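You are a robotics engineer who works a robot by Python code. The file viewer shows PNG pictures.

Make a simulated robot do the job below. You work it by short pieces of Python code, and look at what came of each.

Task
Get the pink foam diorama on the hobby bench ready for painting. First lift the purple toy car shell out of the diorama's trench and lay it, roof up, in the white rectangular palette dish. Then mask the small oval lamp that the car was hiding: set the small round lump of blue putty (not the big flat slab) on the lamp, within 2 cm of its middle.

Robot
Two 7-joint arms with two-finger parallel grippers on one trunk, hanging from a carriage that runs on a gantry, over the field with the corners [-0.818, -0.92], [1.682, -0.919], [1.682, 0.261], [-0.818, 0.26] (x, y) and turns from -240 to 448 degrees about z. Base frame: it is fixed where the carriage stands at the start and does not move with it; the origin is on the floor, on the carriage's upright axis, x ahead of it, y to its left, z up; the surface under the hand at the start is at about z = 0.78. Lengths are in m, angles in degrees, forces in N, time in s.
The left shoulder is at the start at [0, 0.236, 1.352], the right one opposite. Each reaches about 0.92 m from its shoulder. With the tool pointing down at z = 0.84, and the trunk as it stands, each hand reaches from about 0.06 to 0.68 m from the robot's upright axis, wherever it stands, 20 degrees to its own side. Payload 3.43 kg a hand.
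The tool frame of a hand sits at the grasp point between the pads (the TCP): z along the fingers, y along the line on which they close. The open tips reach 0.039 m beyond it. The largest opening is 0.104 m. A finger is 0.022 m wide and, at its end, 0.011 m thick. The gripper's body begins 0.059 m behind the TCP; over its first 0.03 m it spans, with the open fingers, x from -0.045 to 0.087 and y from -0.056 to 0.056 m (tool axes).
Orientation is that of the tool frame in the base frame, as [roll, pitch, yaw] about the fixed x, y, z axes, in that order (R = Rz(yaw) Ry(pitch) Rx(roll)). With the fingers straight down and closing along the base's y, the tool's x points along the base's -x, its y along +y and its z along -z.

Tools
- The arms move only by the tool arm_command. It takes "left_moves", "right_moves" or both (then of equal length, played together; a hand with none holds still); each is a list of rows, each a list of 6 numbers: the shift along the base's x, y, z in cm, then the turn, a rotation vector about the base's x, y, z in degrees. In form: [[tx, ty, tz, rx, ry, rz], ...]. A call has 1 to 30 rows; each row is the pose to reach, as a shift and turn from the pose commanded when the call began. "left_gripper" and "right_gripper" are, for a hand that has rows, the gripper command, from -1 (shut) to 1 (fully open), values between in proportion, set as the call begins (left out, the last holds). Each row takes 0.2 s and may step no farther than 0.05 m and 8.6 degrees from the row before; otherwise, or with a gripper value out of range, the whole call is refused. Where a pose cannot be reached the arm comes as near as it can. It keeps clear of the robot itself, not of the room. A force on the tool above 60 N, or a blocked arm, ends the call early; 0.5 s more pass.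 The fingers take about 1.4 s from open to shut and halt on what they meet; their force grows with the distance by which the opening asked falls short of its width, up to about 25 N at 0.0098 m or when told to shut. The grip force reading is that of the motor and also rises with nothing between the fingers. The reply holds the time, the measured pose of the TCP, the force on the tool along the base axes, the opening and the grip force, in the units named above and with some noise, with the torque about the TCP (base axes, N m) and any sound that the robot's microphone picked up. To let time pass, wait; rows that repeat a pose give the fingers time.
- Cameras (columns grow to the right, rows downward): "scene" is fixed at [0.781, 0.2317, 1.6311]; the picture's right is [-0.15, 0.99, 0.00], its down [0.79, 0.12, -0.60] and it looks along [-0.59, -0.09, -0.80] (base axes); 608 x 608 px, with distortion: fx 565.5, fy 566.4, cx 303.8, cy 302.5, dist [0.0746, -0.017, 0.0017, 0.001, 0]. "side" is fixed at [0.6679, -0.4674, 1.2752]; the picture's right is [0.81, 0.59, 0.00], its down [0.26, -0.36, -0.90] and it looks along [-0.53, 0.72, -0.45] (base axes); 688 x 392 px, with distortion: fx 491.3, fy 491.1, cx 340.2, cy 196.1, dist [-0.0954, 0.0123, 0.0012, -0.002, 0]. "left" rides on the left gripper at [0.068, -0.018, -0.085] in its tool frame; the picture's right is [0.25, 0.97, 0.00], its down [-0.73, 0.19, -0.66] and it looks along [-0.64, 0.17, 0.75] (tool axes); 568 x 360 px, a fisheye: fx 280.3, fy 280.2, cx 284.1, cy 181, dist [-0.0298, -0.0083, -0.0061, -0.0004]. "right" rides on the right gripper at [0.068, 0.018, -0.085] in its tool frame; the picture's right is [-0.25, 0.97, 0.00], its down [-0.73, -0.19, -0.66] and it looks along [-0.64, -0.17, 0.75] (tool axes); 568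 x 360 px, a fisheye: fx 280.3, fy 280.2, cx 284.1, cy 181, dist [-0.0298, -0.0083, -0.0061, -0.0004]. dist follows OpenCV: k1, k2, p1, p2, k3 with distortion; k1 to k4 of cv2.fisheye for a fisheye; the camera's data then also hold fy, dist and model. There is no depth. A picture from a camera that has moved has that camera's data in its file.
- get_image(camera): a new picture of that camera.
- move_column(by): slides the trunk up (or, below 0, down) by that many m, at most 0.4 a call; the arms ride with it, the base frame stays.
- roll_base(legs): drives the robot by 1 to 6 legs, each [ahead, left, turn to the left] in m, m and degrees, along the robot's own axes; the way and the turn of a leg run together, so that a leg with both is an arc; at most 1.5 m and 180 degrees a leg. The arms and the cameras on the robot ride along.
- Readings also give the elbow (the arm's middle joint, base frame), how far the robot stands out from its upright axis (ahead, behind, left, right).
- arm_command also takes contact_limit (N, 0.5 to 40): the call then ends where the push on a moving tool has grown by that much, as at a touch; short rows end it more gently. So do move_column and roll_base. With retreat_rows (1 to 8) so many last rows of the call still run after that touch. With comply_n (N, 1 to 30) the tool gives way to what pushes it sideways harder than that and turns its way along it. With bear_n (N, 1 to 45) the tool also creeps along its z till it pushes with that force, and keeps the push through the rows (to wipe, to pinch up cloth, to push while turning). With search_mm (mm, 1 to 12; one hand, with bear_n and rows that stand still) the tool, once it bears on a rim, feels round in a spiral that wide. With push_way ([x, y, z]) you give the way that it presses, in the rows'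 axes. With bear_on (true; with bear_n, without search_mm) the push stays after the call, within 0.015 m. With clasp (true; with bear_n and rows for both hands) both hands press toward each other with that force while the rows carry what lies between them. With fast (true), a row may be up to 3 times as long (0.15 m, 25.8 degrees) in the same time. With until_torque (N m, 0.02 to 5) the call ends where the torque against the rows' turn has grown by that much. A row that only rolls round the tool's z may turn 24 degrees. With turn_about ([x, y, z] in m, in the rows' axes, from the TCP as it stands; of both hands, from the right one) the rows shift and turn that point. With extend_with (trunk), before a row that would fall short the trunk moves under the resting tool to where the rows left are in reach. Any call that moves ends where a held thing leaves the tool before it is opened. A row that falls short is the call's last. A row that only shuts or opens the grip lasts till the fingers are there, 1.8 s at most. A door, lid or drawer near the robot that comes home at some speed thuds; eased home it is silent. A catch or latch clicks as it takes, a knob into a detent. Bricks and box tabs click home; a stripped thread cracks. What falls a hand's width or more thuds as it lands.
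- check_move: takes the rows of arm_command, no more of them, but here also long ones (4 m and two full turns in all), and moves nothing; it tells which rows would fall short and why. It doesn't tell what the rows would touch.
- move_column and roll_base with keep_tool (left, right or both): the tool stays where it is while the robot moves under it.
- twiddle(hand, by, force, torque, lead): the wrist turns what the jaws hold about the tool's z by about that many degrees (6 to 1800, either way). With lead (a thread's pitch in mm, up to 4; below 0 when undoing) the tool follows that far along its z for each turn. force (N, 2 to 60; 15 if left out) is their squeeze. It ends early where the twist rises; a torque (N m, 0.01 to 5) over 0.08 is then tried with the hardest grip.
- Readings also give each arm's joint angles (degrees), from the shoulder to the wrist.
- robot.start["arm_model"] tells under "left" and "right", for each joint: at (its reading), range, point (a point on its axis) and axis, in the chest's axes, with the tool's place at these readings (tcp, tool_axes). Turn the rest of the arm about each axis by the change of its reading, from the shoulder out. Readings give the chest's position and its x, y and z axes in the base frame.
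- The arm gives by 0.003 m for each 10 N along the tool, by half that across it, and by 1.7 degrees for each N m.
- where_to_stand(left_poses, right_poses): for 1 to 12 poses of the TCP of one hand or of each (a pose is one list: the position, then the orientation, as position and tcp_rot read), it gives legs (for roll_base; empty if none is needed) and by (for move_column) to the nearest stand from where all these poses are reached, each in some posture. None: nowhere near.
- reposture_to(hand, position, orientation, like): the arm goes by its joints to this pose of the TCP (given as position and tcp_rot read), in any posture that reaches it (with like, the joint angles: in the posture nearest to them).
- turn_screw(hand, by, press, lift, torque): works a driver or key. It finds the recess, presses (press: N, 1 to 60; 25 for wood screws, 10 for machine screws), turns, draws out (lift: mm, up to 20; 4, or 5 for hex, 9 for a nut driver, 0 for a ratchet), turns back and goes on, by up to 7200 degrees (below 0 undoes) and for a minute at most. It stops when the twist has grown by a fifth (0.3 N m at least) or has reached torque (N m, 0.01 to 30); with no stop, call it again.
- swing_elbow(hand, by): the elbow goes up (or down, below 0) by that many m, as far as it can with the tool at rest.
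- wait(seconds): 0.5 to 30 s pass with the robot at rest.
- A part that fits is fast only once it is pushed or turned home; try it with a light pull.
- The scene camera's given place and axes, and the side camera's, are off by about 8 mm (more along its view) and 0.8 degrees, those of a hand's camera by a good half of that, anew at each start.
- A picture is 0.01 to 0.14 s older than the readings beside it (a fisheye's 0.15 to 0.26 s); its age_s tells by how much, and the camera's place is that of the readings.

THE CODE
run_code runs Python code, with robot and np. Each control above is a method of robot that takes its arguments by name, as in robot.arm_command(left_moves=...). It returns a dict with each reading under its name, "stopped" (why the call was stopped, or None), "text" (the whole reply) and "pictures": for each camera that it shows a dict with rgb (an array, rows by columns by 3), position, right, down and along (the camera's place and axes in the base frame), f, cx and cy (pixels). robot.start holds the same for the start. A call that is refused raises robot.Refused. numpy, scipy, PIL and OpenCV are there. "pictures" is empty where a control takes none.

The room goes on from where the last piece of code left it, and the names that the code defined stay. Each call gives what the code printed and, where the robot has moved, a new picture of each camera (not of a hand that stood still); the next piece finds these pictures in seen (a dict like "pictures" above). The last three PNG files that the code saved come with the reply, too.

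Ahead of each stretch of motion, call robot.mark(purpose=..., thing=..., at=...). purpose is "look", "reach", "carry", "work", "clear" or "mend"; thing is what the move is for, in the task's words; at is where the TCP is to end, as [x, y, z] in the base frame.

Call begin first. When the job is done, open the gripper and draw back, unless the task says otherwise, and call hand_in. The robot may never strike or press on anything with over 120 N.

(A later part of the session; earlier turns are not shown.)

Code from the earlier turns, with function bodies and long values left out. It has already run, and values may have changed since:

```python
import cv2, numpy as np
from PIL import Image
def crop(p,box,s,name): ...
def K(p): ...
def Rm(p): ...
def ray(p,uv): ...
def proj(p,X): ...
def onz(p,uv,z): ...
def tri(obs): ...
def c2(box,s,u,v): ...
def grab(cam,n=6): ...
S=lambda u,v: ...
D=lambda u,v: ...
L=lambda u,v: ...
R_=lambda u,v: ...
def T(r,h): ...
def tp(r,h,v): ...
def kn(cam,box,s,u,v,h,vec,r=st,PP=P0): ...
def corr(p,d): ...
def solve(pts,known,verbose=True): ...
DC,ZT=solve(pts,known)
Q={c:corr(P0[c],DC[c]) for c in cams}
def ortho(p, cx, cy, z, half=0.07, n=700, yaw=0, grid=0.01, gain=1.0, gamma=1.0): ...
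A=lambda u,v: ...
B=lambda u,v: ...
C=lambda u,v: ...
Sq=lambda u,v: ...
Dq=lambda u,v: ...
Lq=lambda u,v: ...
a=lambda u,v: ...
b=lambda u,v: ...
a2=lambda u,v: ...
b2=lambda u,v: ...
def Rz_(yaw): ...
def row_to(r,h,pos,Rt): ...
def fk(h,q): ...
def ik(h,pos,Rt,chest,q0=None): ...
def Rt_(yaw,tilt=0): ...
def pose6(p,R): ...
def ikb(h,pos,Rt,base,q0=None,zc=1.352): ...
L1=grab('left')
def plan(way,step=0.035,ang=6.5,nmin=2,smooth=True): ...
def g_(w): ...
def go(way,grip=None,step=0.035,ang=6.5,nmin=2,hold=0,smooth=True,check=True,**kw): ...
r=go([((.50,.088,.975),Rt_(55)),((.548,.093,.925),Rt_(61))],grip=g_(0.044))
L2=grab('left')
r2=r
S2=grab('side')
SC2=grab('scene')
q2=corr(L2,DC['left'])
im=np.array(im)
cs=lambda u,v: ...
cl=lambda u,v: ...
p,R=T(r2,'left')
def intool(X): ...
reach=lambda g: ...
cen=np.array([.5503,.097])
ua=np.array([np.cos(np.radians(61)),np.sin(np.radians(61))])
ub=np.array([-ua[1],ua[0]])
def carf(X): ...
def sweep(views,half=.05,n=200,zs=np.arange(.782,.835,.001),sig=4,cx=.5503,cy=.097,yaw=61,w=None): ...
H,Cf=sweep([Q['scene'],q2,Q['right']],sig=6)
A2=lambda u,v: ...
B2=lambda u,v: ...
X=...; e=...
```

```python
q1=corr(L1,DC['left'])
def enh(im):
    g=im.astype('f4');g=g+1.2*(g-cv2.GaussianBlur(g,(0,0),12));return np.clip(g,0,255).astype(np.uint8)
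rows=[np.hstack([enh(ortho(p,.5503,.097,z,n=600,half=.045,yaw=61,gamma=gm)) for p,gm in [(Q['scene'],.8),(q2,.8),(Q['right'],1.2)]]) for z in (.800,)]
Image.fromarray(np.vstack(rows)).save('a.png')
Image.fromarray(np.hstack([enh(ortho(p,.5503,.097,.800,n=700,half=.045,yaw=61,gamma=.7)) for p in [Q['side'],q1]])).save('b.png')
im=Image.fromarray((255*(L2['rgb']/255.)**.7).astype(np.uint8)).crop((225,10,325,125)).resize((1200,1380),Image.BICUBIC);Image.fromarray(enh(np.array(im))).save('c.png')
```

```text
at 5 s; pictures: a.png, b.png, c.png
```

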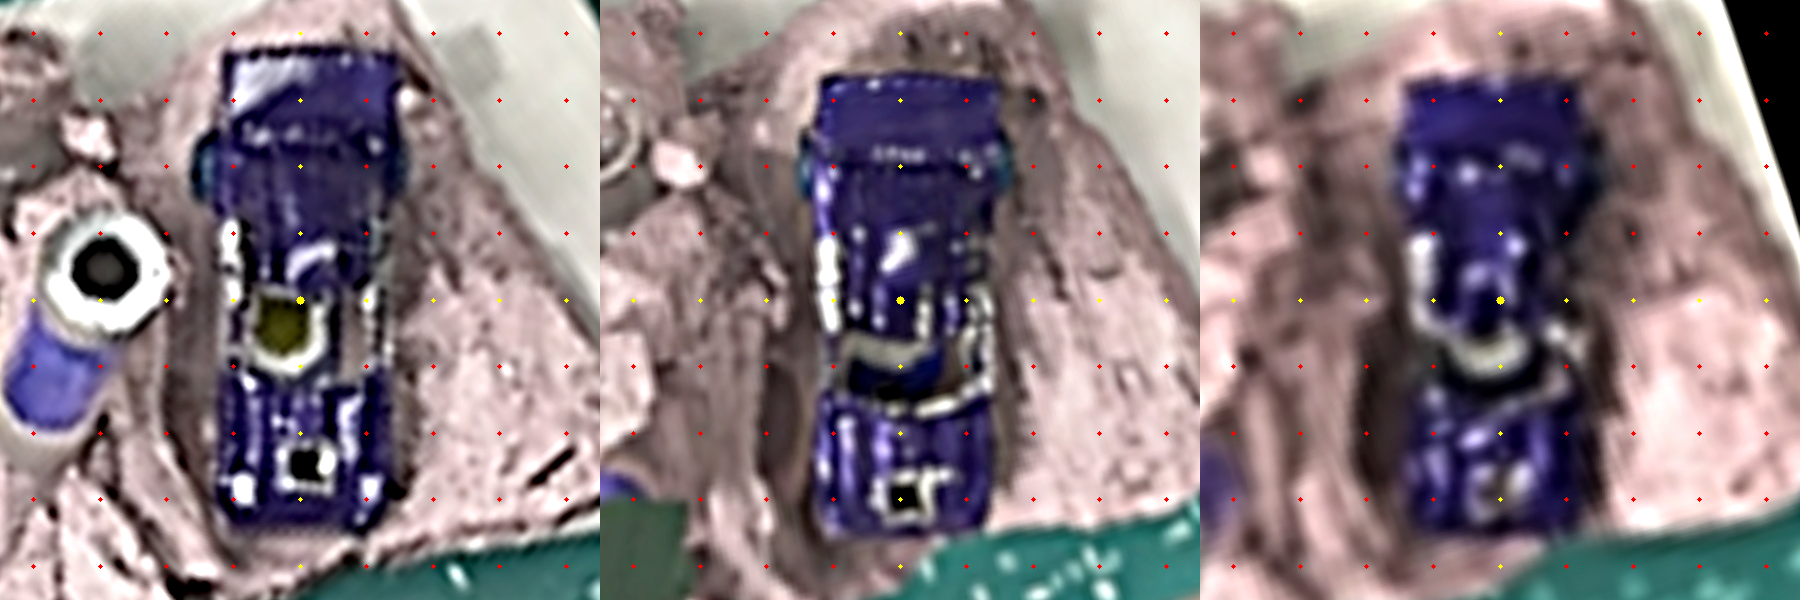

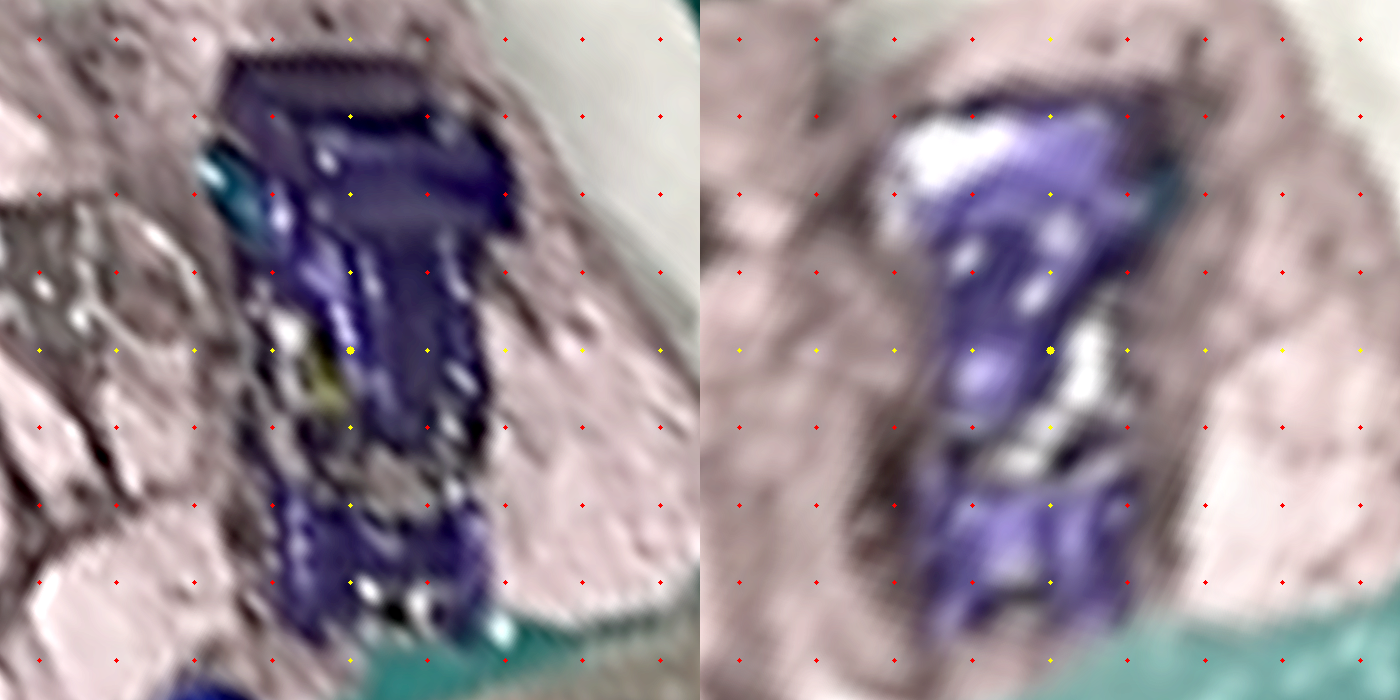

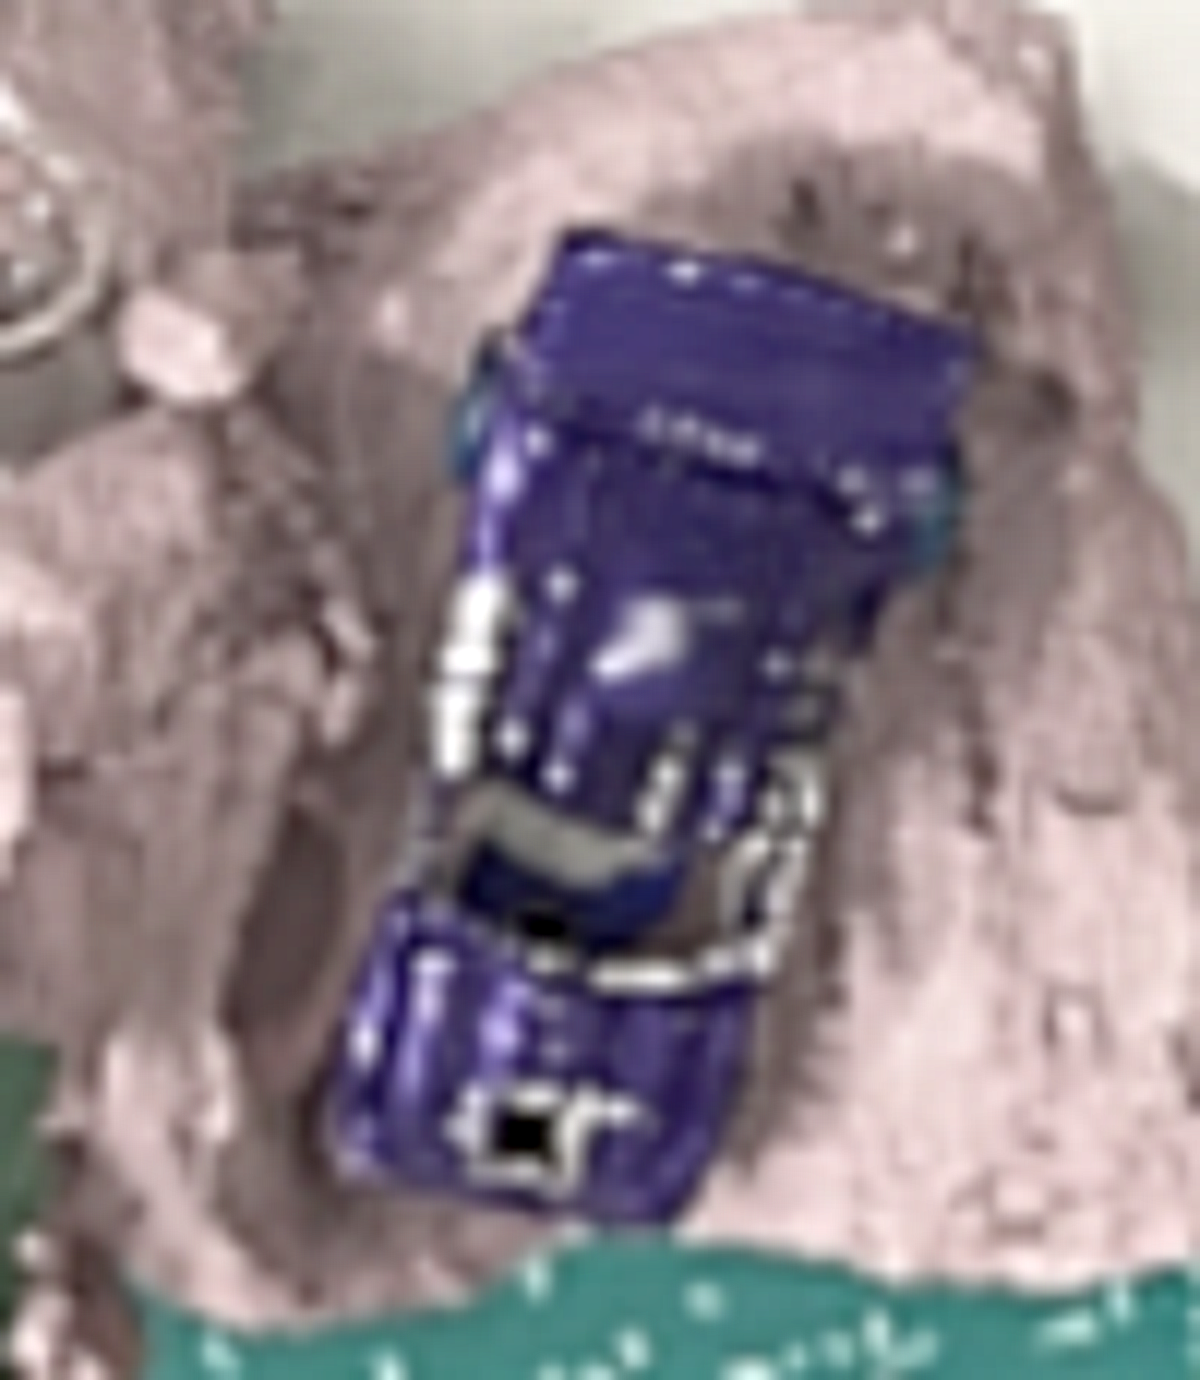

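```python
def cw(al,la,z): return np.r_[cen+al*ua+la*ub,z]
robot.mark(purpose="reach",thing="purple toy car shell",at=list(cw(-.038,.0007,.8255)))
r=go([(cw(-.033,.0007,.885),Rt_(61)),(cw(-.038,.0007,.850),Rt_(61))],grip=g_(0.035),step=.02)
L3=grab('left');r3=r;S3=grab('side');q3=corr(L3,DC['left'])
print(carf(np.array(r['left_position'])))
crop(L3,(170,0,400,190),6,'a.png')
Image.fromarray(np.hstack([ortho(p,*cw(-.015,0,0)[:2],.800,n=700,half=.045,yaw=61,gamma=.7) for p in [q2,q3]])).save('b.png')
Image.fromarray((255*(S3['rgb']/255.)**.7).astype(np.uint8)).crop((460,270,580,370)).resize((1200,1000),Image.LANCZOS).save('c.png')
```

```text
5 rows; stopped: None
t: 6.7
left_position: [0.533, 0.0642, 0.8491]
left_tcp_rot: [-179.9, -0.2, -118.7]
left_force: [-0.5, -0.3, 0.5]
left_moment: [0.01, 0.0, -0.03]
left_finger_gap: 0.0354
left_finger_force: 0.0
left_joint angles: [5.9, -9.6, 34.8, 70.9, 140.1, 118.6, 165.6]
left_elbow: [0.2249, -0.1558, 1.0618]
left joints allow a turn about the tool's z of: [340.0, 0.0]
trunk travel left (down, up): [-0.525, 0.115]
robot x, y, heading: [0.2827, -0.406, 29.8]
chest position: [0.2781, -0.4051, 1.3513]
[-0.0371 -0.0008  0.8491]
at 7 s; pictures: scene, left, side, a.png, b.png, c.png
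```

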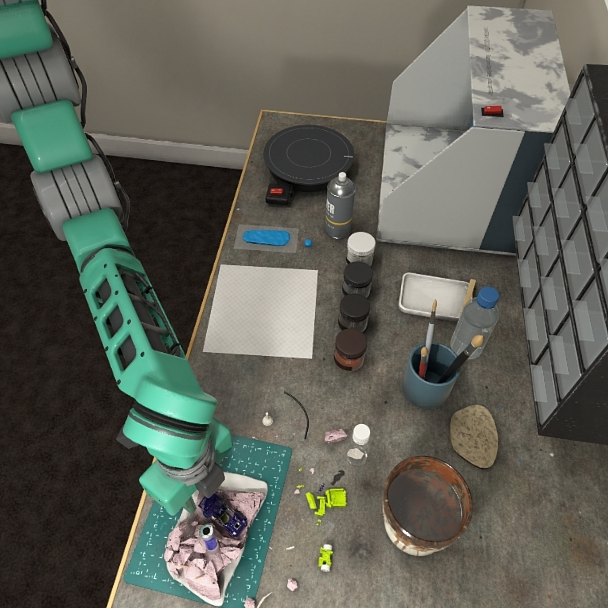

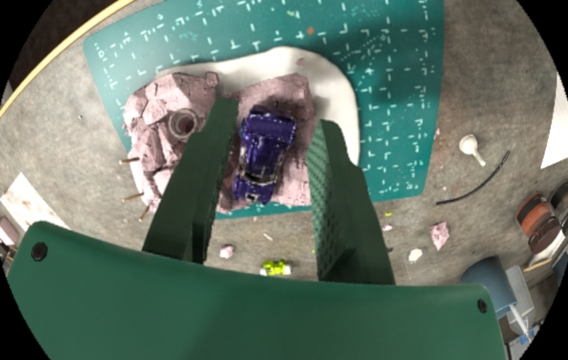

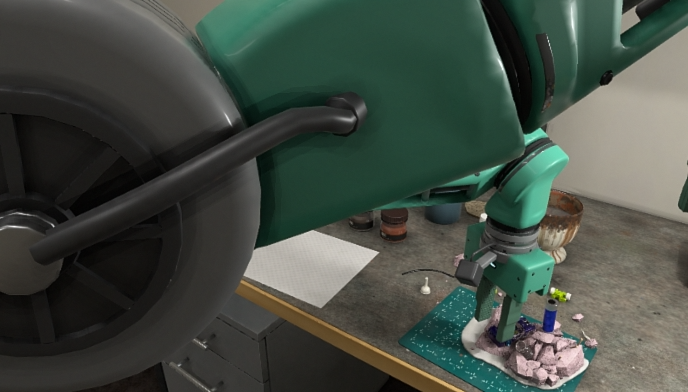

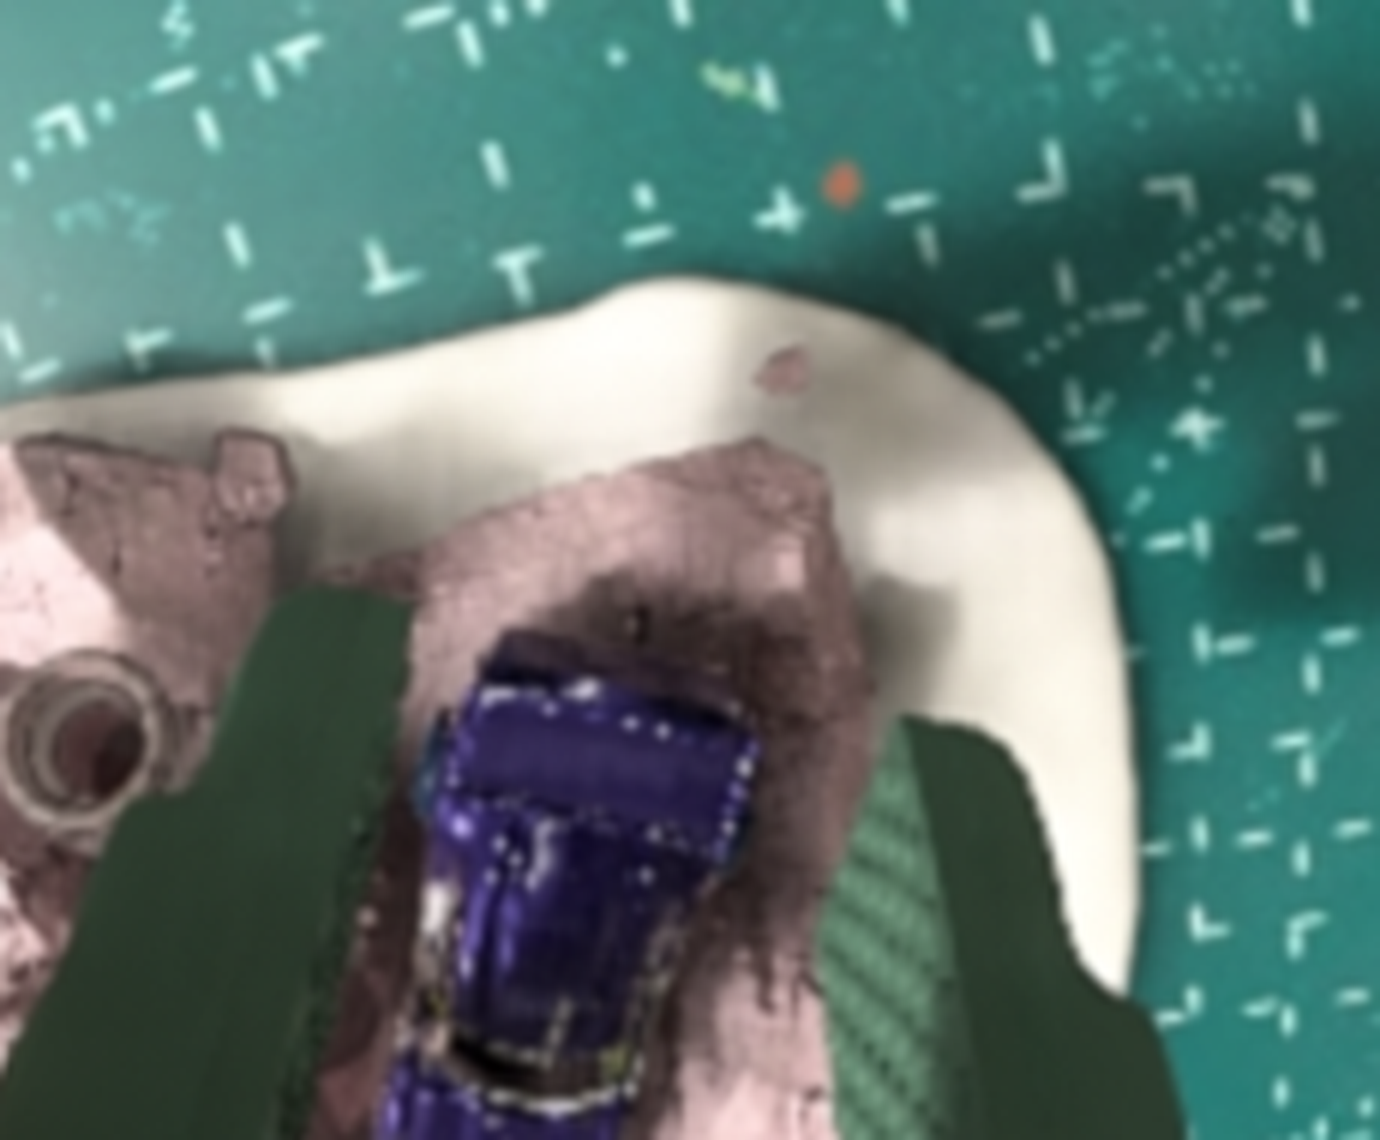

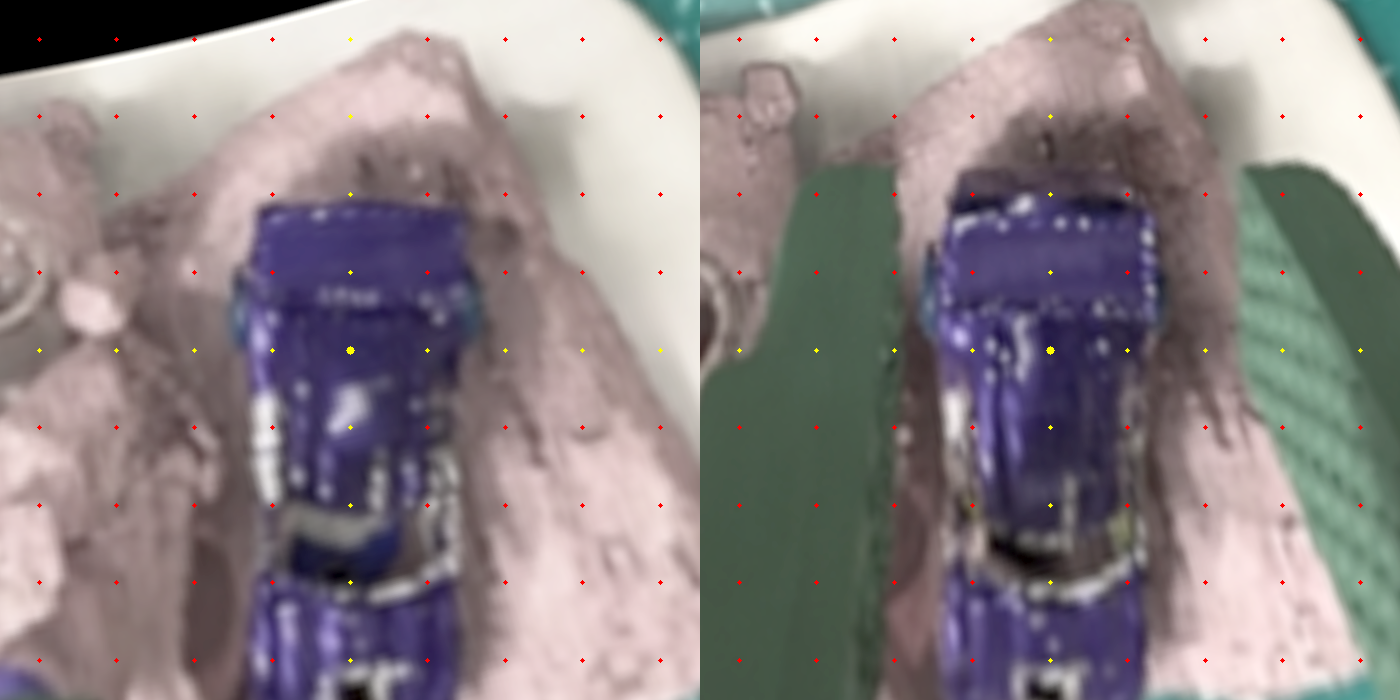

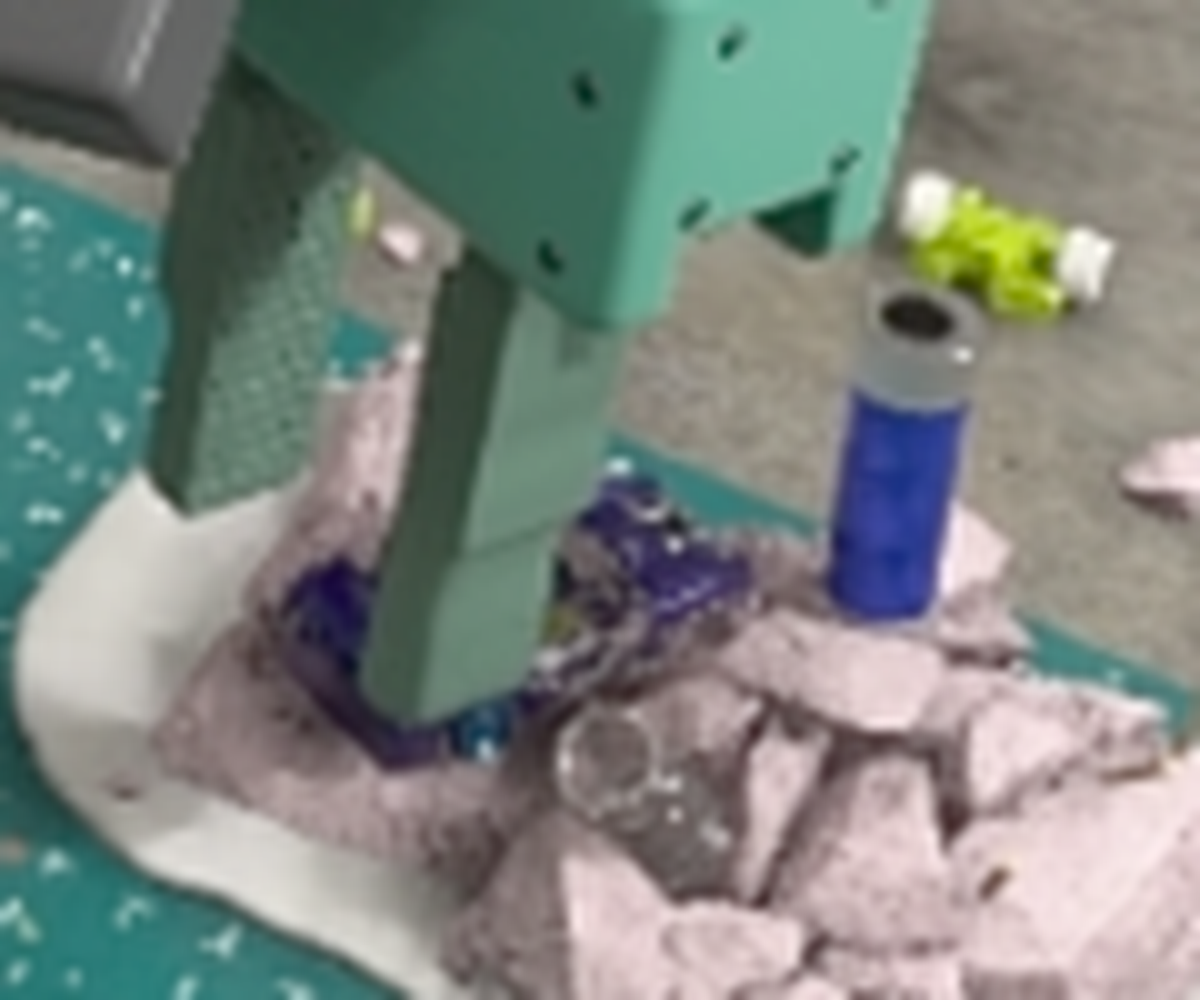

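```python
l3=lambda u,v:(q3,c2((170,0),6,u,v)); s3=lambda u,v:(Q['side'],c2((460,270),10,u,v))
for nm,ob in [('tip -',[l3(414,600),s3(363,690)]),('tip +',[l3(900,714),s3(190,518)]),('tail low -',[l3(503,630),B2(345,685)]),('wing -',[l3(478,688),cl(852,205),A2(342,430)]),('wing +',[l3(758,735),cl(1100,265),A2(490,250)]),('wheel -',[l3(425,775),cl(797,315),B2(455,630)]),('pit',[l3(637,622),cl(993,187),B2(245,630)]),('rock bit',[l3(250,480),cl(650,65),B2(435,920)]),('foam mark',[l3(770,995),cl(1098,525),B2(352,385)])]:
    X,e=tri(ob);print(nm,carf(X),e)
print('spot',carf(onz(*l3(843,183),.782)),carf(np.array((0.5034,0.0314,0.782))))
H,Cf=sweep([q2,q3,Q['side']],sig=6,cx=cw(-.03,0,0)[0],cy=cw(-.03,0,0)[1])
for i in range(50,131,10): print('%4d'%((i-100)/2-30),' '.join('%3d%s'%(round((H[i,j]-.78)*1000),' ' if Cf[i,j]>.55 else '?') for j in range(20,181,10)))
print(robot.check_move(left_moves=plan([(cw(-.038,.0015,.824),Rt_(61))],step=.005))['text'])
```

```text
tip - [-0.0495 -0.0189  0.8221] [array([-0.2,  0.3]), array([-0.1,  0. ])]
tip + [-0.0496  0.0181  0.8231] [array([-0.5,  0.4]), array([-0.2,  0. ])]
tail low - [-0.0349 -0.012   0.7957] [array([-0.8,  1.1]), array([-0.5,  0.2])]
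wing - [-0.0344 -0.0122  0.8059] [array([0.9, 0.7]), array([-0.3, -0.5]), array([-0. ,  0.2])]
wing + [-0.0348  0.0134  0.8045] [array([2.3, 1.5]), array([-1.1, -1.4]), array([0.1, 0.4])]
wheel - [-0.0206 -0.0149  0.8004] [array([1.3, 1.9]), array([-0.1, -1.4]), array([0.4, 0.3])]
pit [-0.0381  0.0011  0.7944] [array([1.7, 1.5]), array([-1.4, -0.6]), array([-0.2,  0.2])]
rock bit [-0.0419 -0.0383  0.7863] [array([ 0.4, -0.4]), array([-0.8,  0.5]), array([-0.3, -0.1])]
foam mark [-0.0045  0.023   0.8014] [array([1. , 1.4]), array([-0.4, -0.7]), array([0.1, 0.3])]
spot [-0.0814  0.0078  0.782 ] [-0.0801  0.0092  0.782 ]
 -55   6    5    5?   4?   4?  12?  10?   8    8    8?   8?   9?  14   14   13   10   11 
 -50   5    5    5    5    3    2    2    2?   7?   8?   9    9    7    5    5    8    3 
 -45   5?   5    5    4    2    2?   2?   9?   9   11   10   11    6    4    3    9    9 
 -40  19?  18?   2    2?   8?  14   10    9?   8    8?  54?  44?   5    3    2?   8    5 
 -35  19?  16?  12?   7   13   14   14   14?  14?  14?  50?  43?   4?   2    2?   5?   3 
 -30  26?  15?  12   10   12   14   14   14?  14?  12   12?  12?   2?  16?  16?   3?   2?
 -25  29?  50?  10?  10?  11   14   14?  13?  26?   9?   9?  25?  25?  19?  14?   9?  39?
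 -20  36?  35?   2?   8?  14?  23?  22?  12?  28?  28?  26?  24?  23?  19?  16?  54?  38?
 -15  34?  34?  16?  15?  24?  35?  48?  47?  46?  25?  50?  48?   2?  19?  16?  54?  53?
every row is in reach
at 7 s; pictures: scene, side
```

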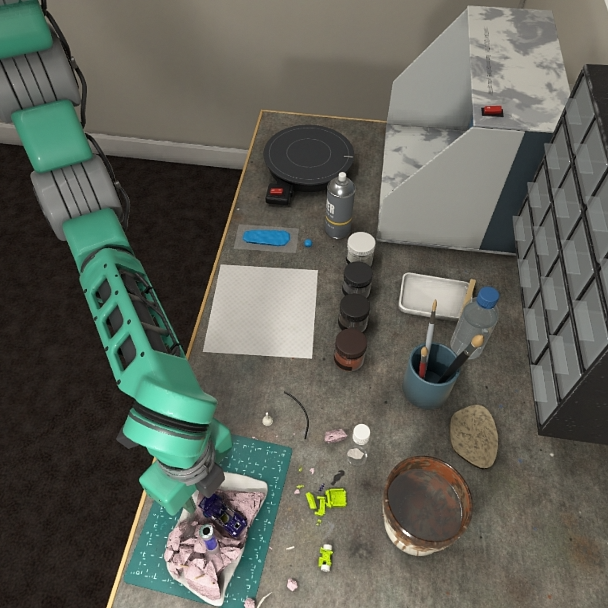

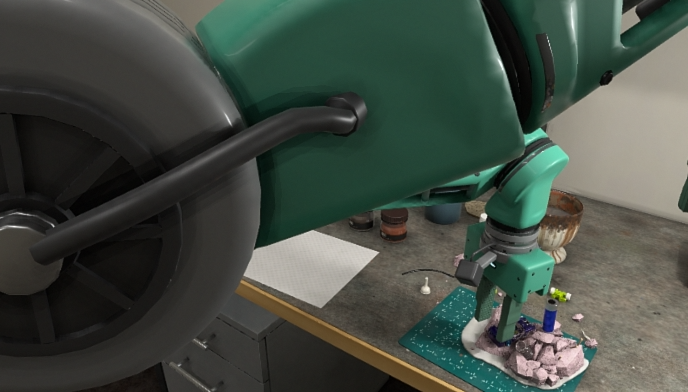

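```python
r=go([(cw(-.037,.0016,.8245),Rt_(61))],step=.006,contact_limit=4)
if r and not r['stopped']:
    r=robot.arm_command(left_moves=[[0]*6],left_gripper=g_(0.016))
    print('\n'.join(l for l in r['text'].split('\n') if not l.startswith(('right','chest axes','stands'))))
L4=grab('left');S4=grab('side');r4=r
crop(L4,(170,20,400,210),6,'a.png')
Image.fromarray((255*(S4['rgb']/255.)**.7).astype(np.uint8)).crop((460,270,580,370)).resize((1200,1000),Image.LANCZOS).save('c.png')
```

```text
5 rows; stopped: None
t: 8.3
left_position: [0.5307, 0.0648, 0.8227]
left_tcp_rot: [-179.9, -0.1, -118.7]
left_force: [0.0, 0.1, 0.6]
left_moment: [0.01, -0.02, 0.01]
left_finger_gap: 0.0354
left_finger_force: 0.0
left_joint angles: [6.2, -8.1, 31.8, 69.0, 142.8, 113.5, 168.0]
left_elbow: [0.2234, -0.1521, 1.0552]
left joints allow a turn about the tool's z of: [340.0, 0.0]
trunk travel left (down, up): [-0.525, 0.115]
robot x, y, heading: [0.2827, -0.406, 29.8]
chest position: [0.2781, -0.405, 1.3513]
t: 9.2
left_position: [0.5318, 0.0659, 0.8239]
left_tcp_rot: [-179.9, -0.2, -118.7]
left_force: [-0.6, -0.4, 0.4]
left_mean force: [-0.12, -0.17, 0.03]
left_moment: [-0.02, 0.01, -0.03]
left_finger_gap: 0.0268
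left_finger_force: 23.0
left_joint angles: [6.2, -7.9, 31.7, 68.9, 142.9, 113.5, 168.1]
left_elbow: [0.223, -0.1522, 1.0559]
left joints allow a turn about the tool's z of: [340.0, 0.0]
trunk travel left (down, up): [-0.525, 0.115]
robot x, y, heading: [0.2827, -0.406, 29.8]
chest position: [0.2781, -0.405, 1.3513]
at 9 s; pictures: scene, left, side, a.png, c.png
```

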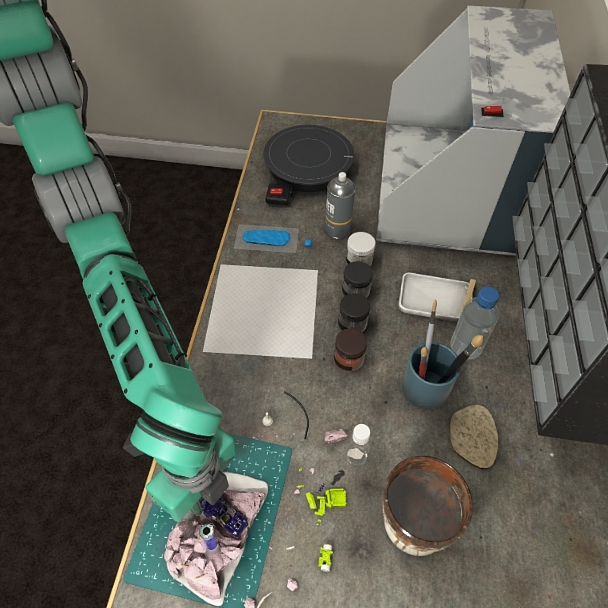

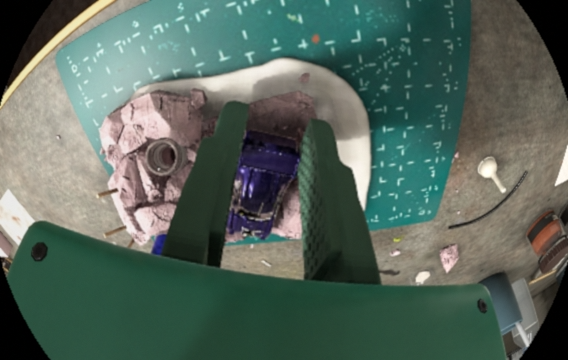

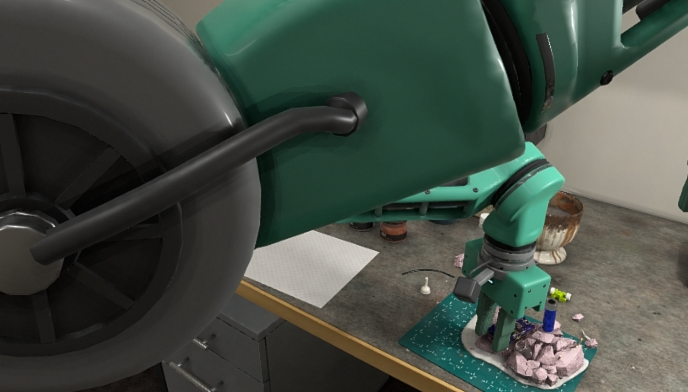

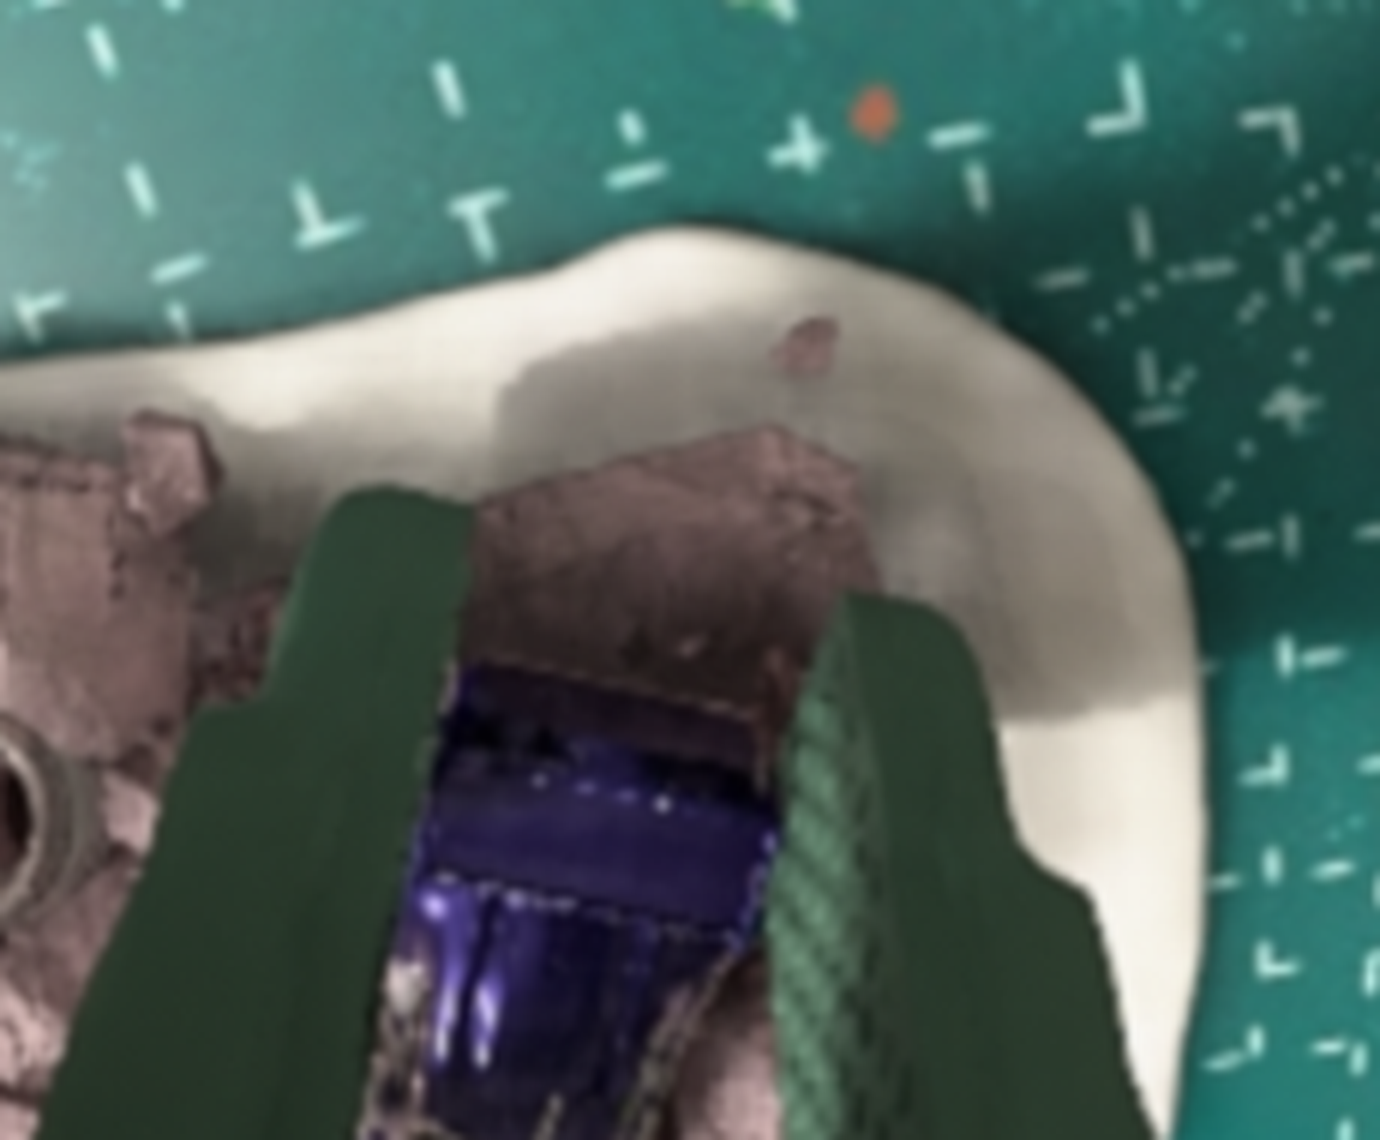

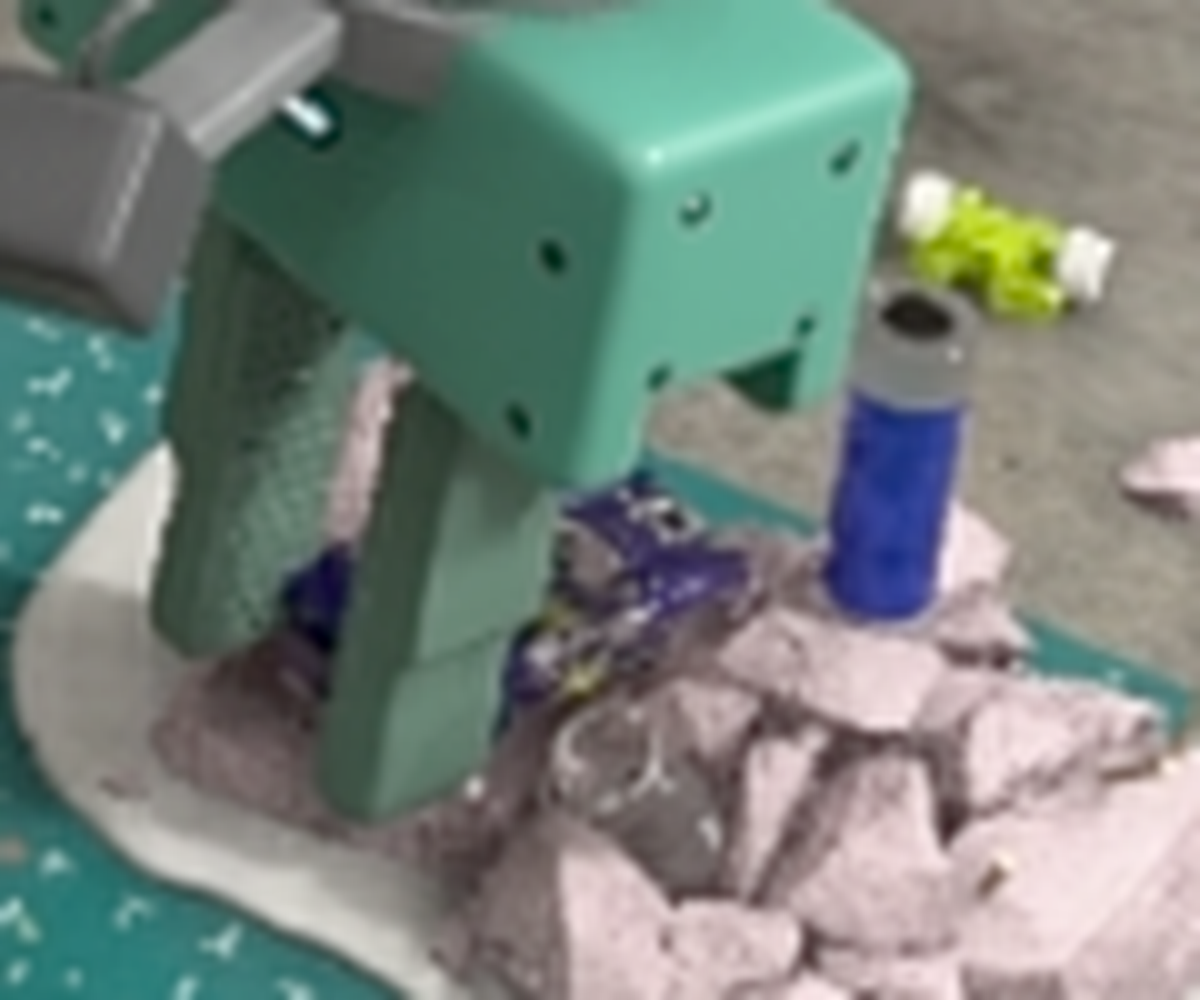

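```python
robot.mark(purpose="carry",thing="purple toy car shell",at=[0.108,0.354,0.811])
r=go([(cw(-.037,.0016,.85),Rt_(61)),(cw(-.039,.008,.895),Rt_(61))],step=.014)
L5=grab('left');S5=grab('side');r5=r
crop(L5,(170,20,400,260),5,'a.png')
Image.fromarray((255*(S5['rgb']/255.)**.7).astype(np.uint8)).crop((450,240,590,370)).resize((1260,1170),Image.LANCZOS).save('c.png')
```

```text
6 rows; stopped: None
t: 10.8
left_position: [0.5249, 0.0664, 0.8945]
left_tcp_rot: [-179.8, -0.1, -118.7]
left_force: [0.3, -0.1, 0.2]
left_moment: [-0.01, 0.0, 0.0]
left_finger_gap: 0.0268
left_finger_force: 23.8
left_joint angles: [6.9, -12.2, 39.9, 74.5, 134.5, 128.0, 159.1]
left_elbow: [0.2235, -0.1569, 1.0671]
left joints allow a turn about the tool's z of: [340.0, -10.0]
trunk travel left (down, up): [-0.525, 0.115]
robot x, y, heading: [0.2827, -0.406, 29.8]
chest position: [0.2781, -0.405, 1.3513]
at 11 s; pictures: scene, left, side, a.png, c.png
```

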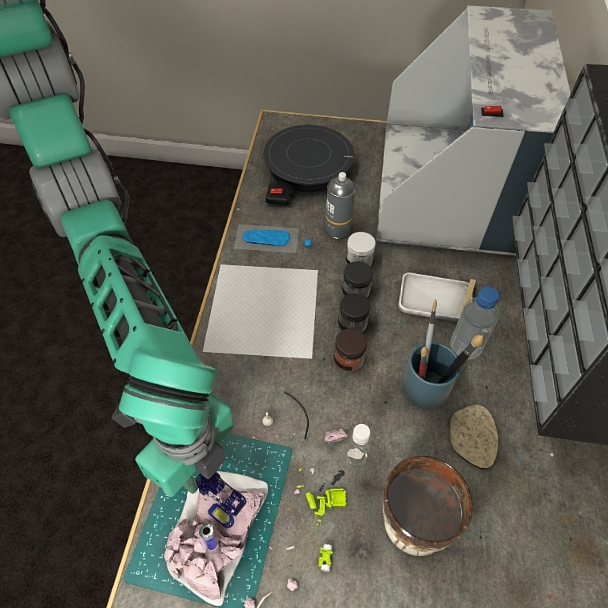

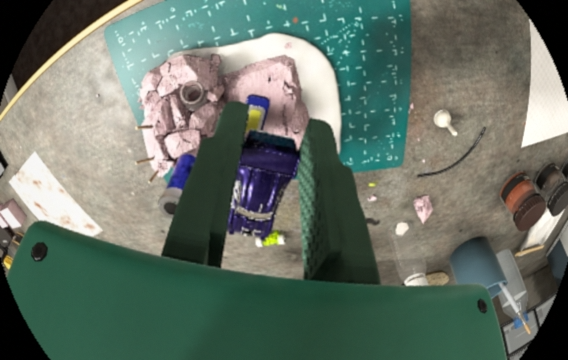

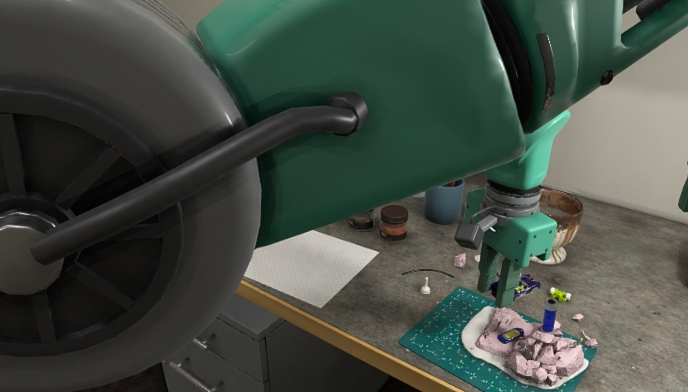

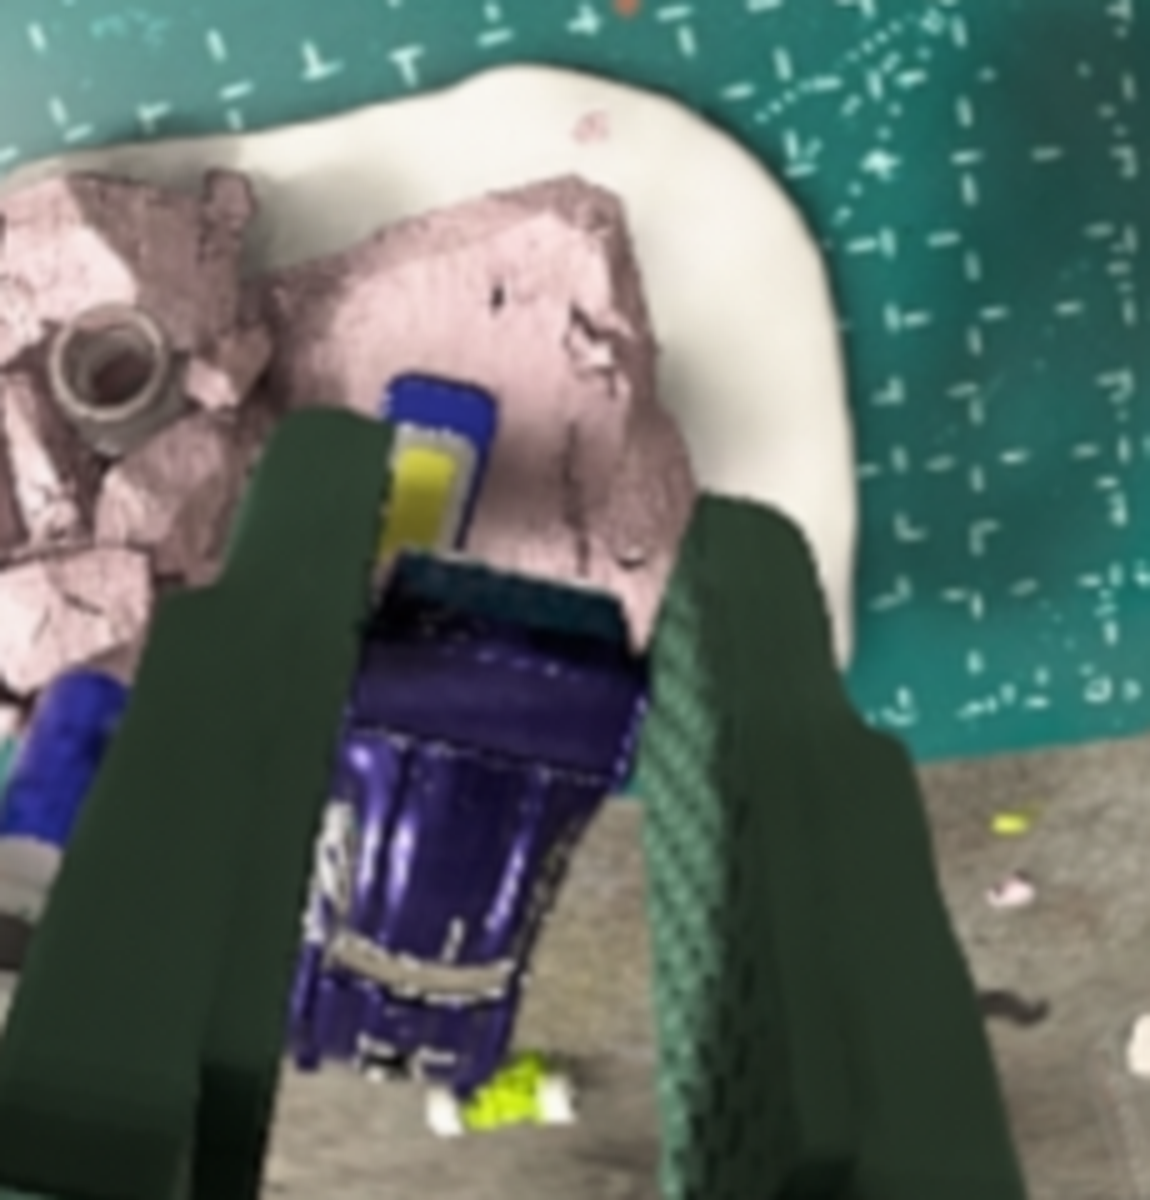

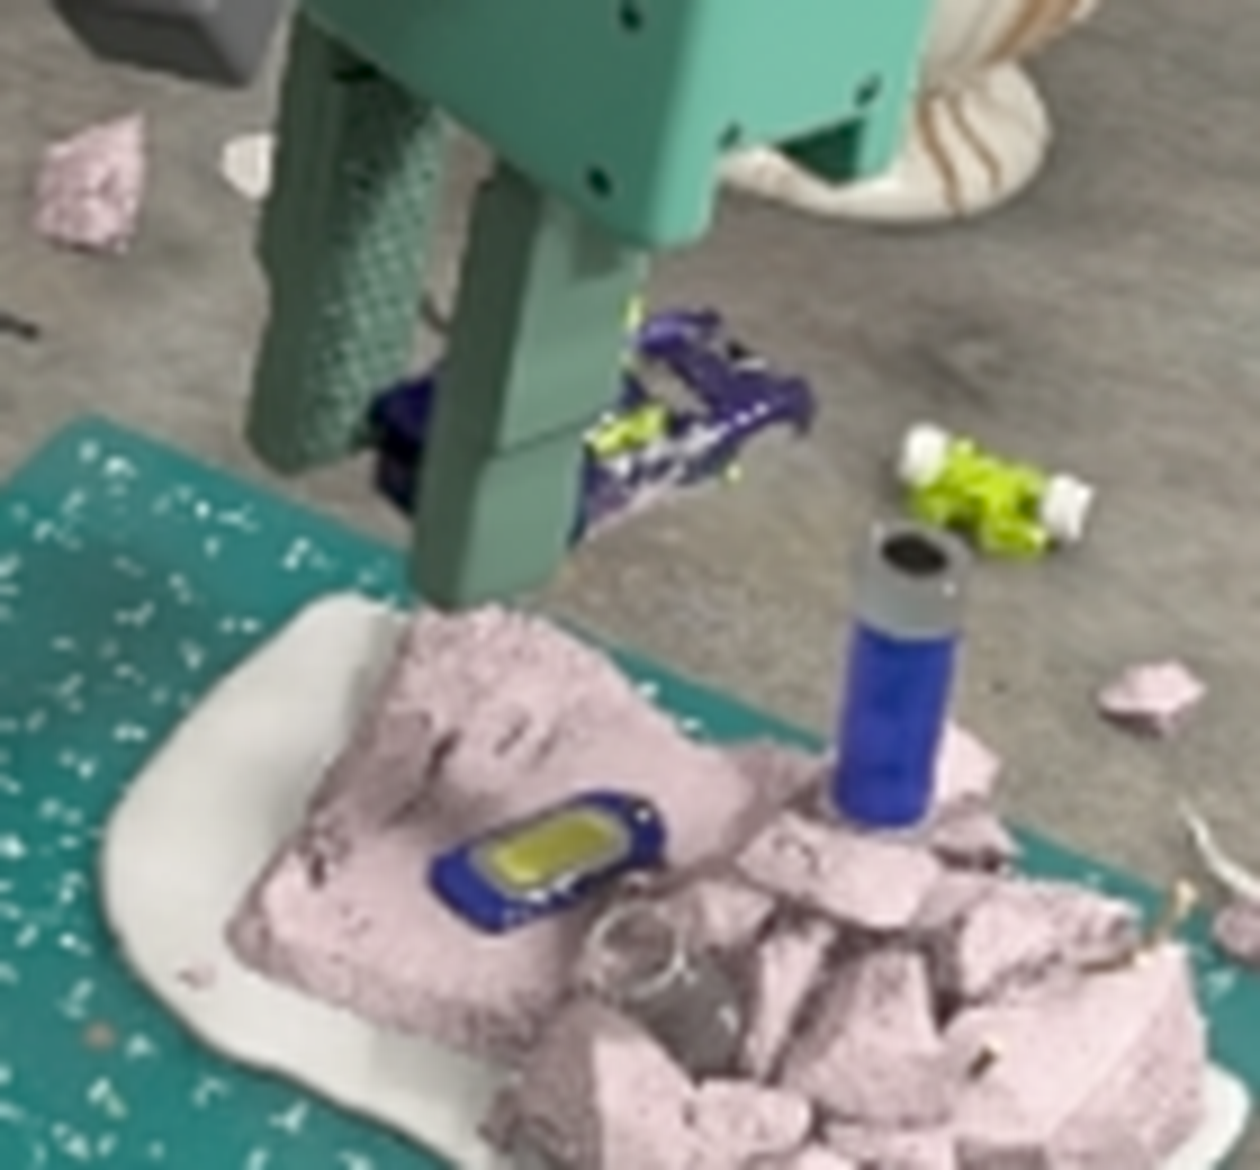

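```python
r=go([((.34,.115,.915),Rt_(70)),((.16,.235,.915),Rt_(81)),((.112,.335,.89),Rt_(86)),((.1075,.359,.85),Rt_(86))],step=.035)
L6=grab('left');SC6=grab('scene');S6=grab('side');r6=r;q6=corr(L6,DC['left'])
crop(L6,(120,20,440,280),4,'a.png')
crop(SC6,(370,210,520,350),7,'b.png')
Image.fromarray(np.hstack([ortho(p,.11,.396,.795,n=700,half=.08,yaw=86,gamma=.8) for p in [Q['scene'],q6]])).save('c.png')
```

```text
19 rows; stopped: None
t: 15.1
left_position: [0.1092, 0.3591, 0.8484]
left_tcp_rot: [-179.7, -0.2, -94.0]
left_force: [0.1, -0.2, -0.2]
left_moment: [0.0, 0.0, -0.02]
left_finger_gap: 0.0268
left_finger_force: 23.8
left_joint angles: [66.0, 18.1, 23.8, 47.5, 145.2, 109.0, 135.3]
left_elbow: [0.1438, -0.0143, 1.1057]
left joints allow a turn about the tool's z of: [310.0, -30.0]
trunk travel left (down, up): [-0.525, 0.115]
robot x, y, heading: [0.2827, -0.406, 29.8]
chest position: [0.2789, -0.4055, 1.3542]
at 15 s; pictures: scene, left, side, a.png, b.png, c.png
```

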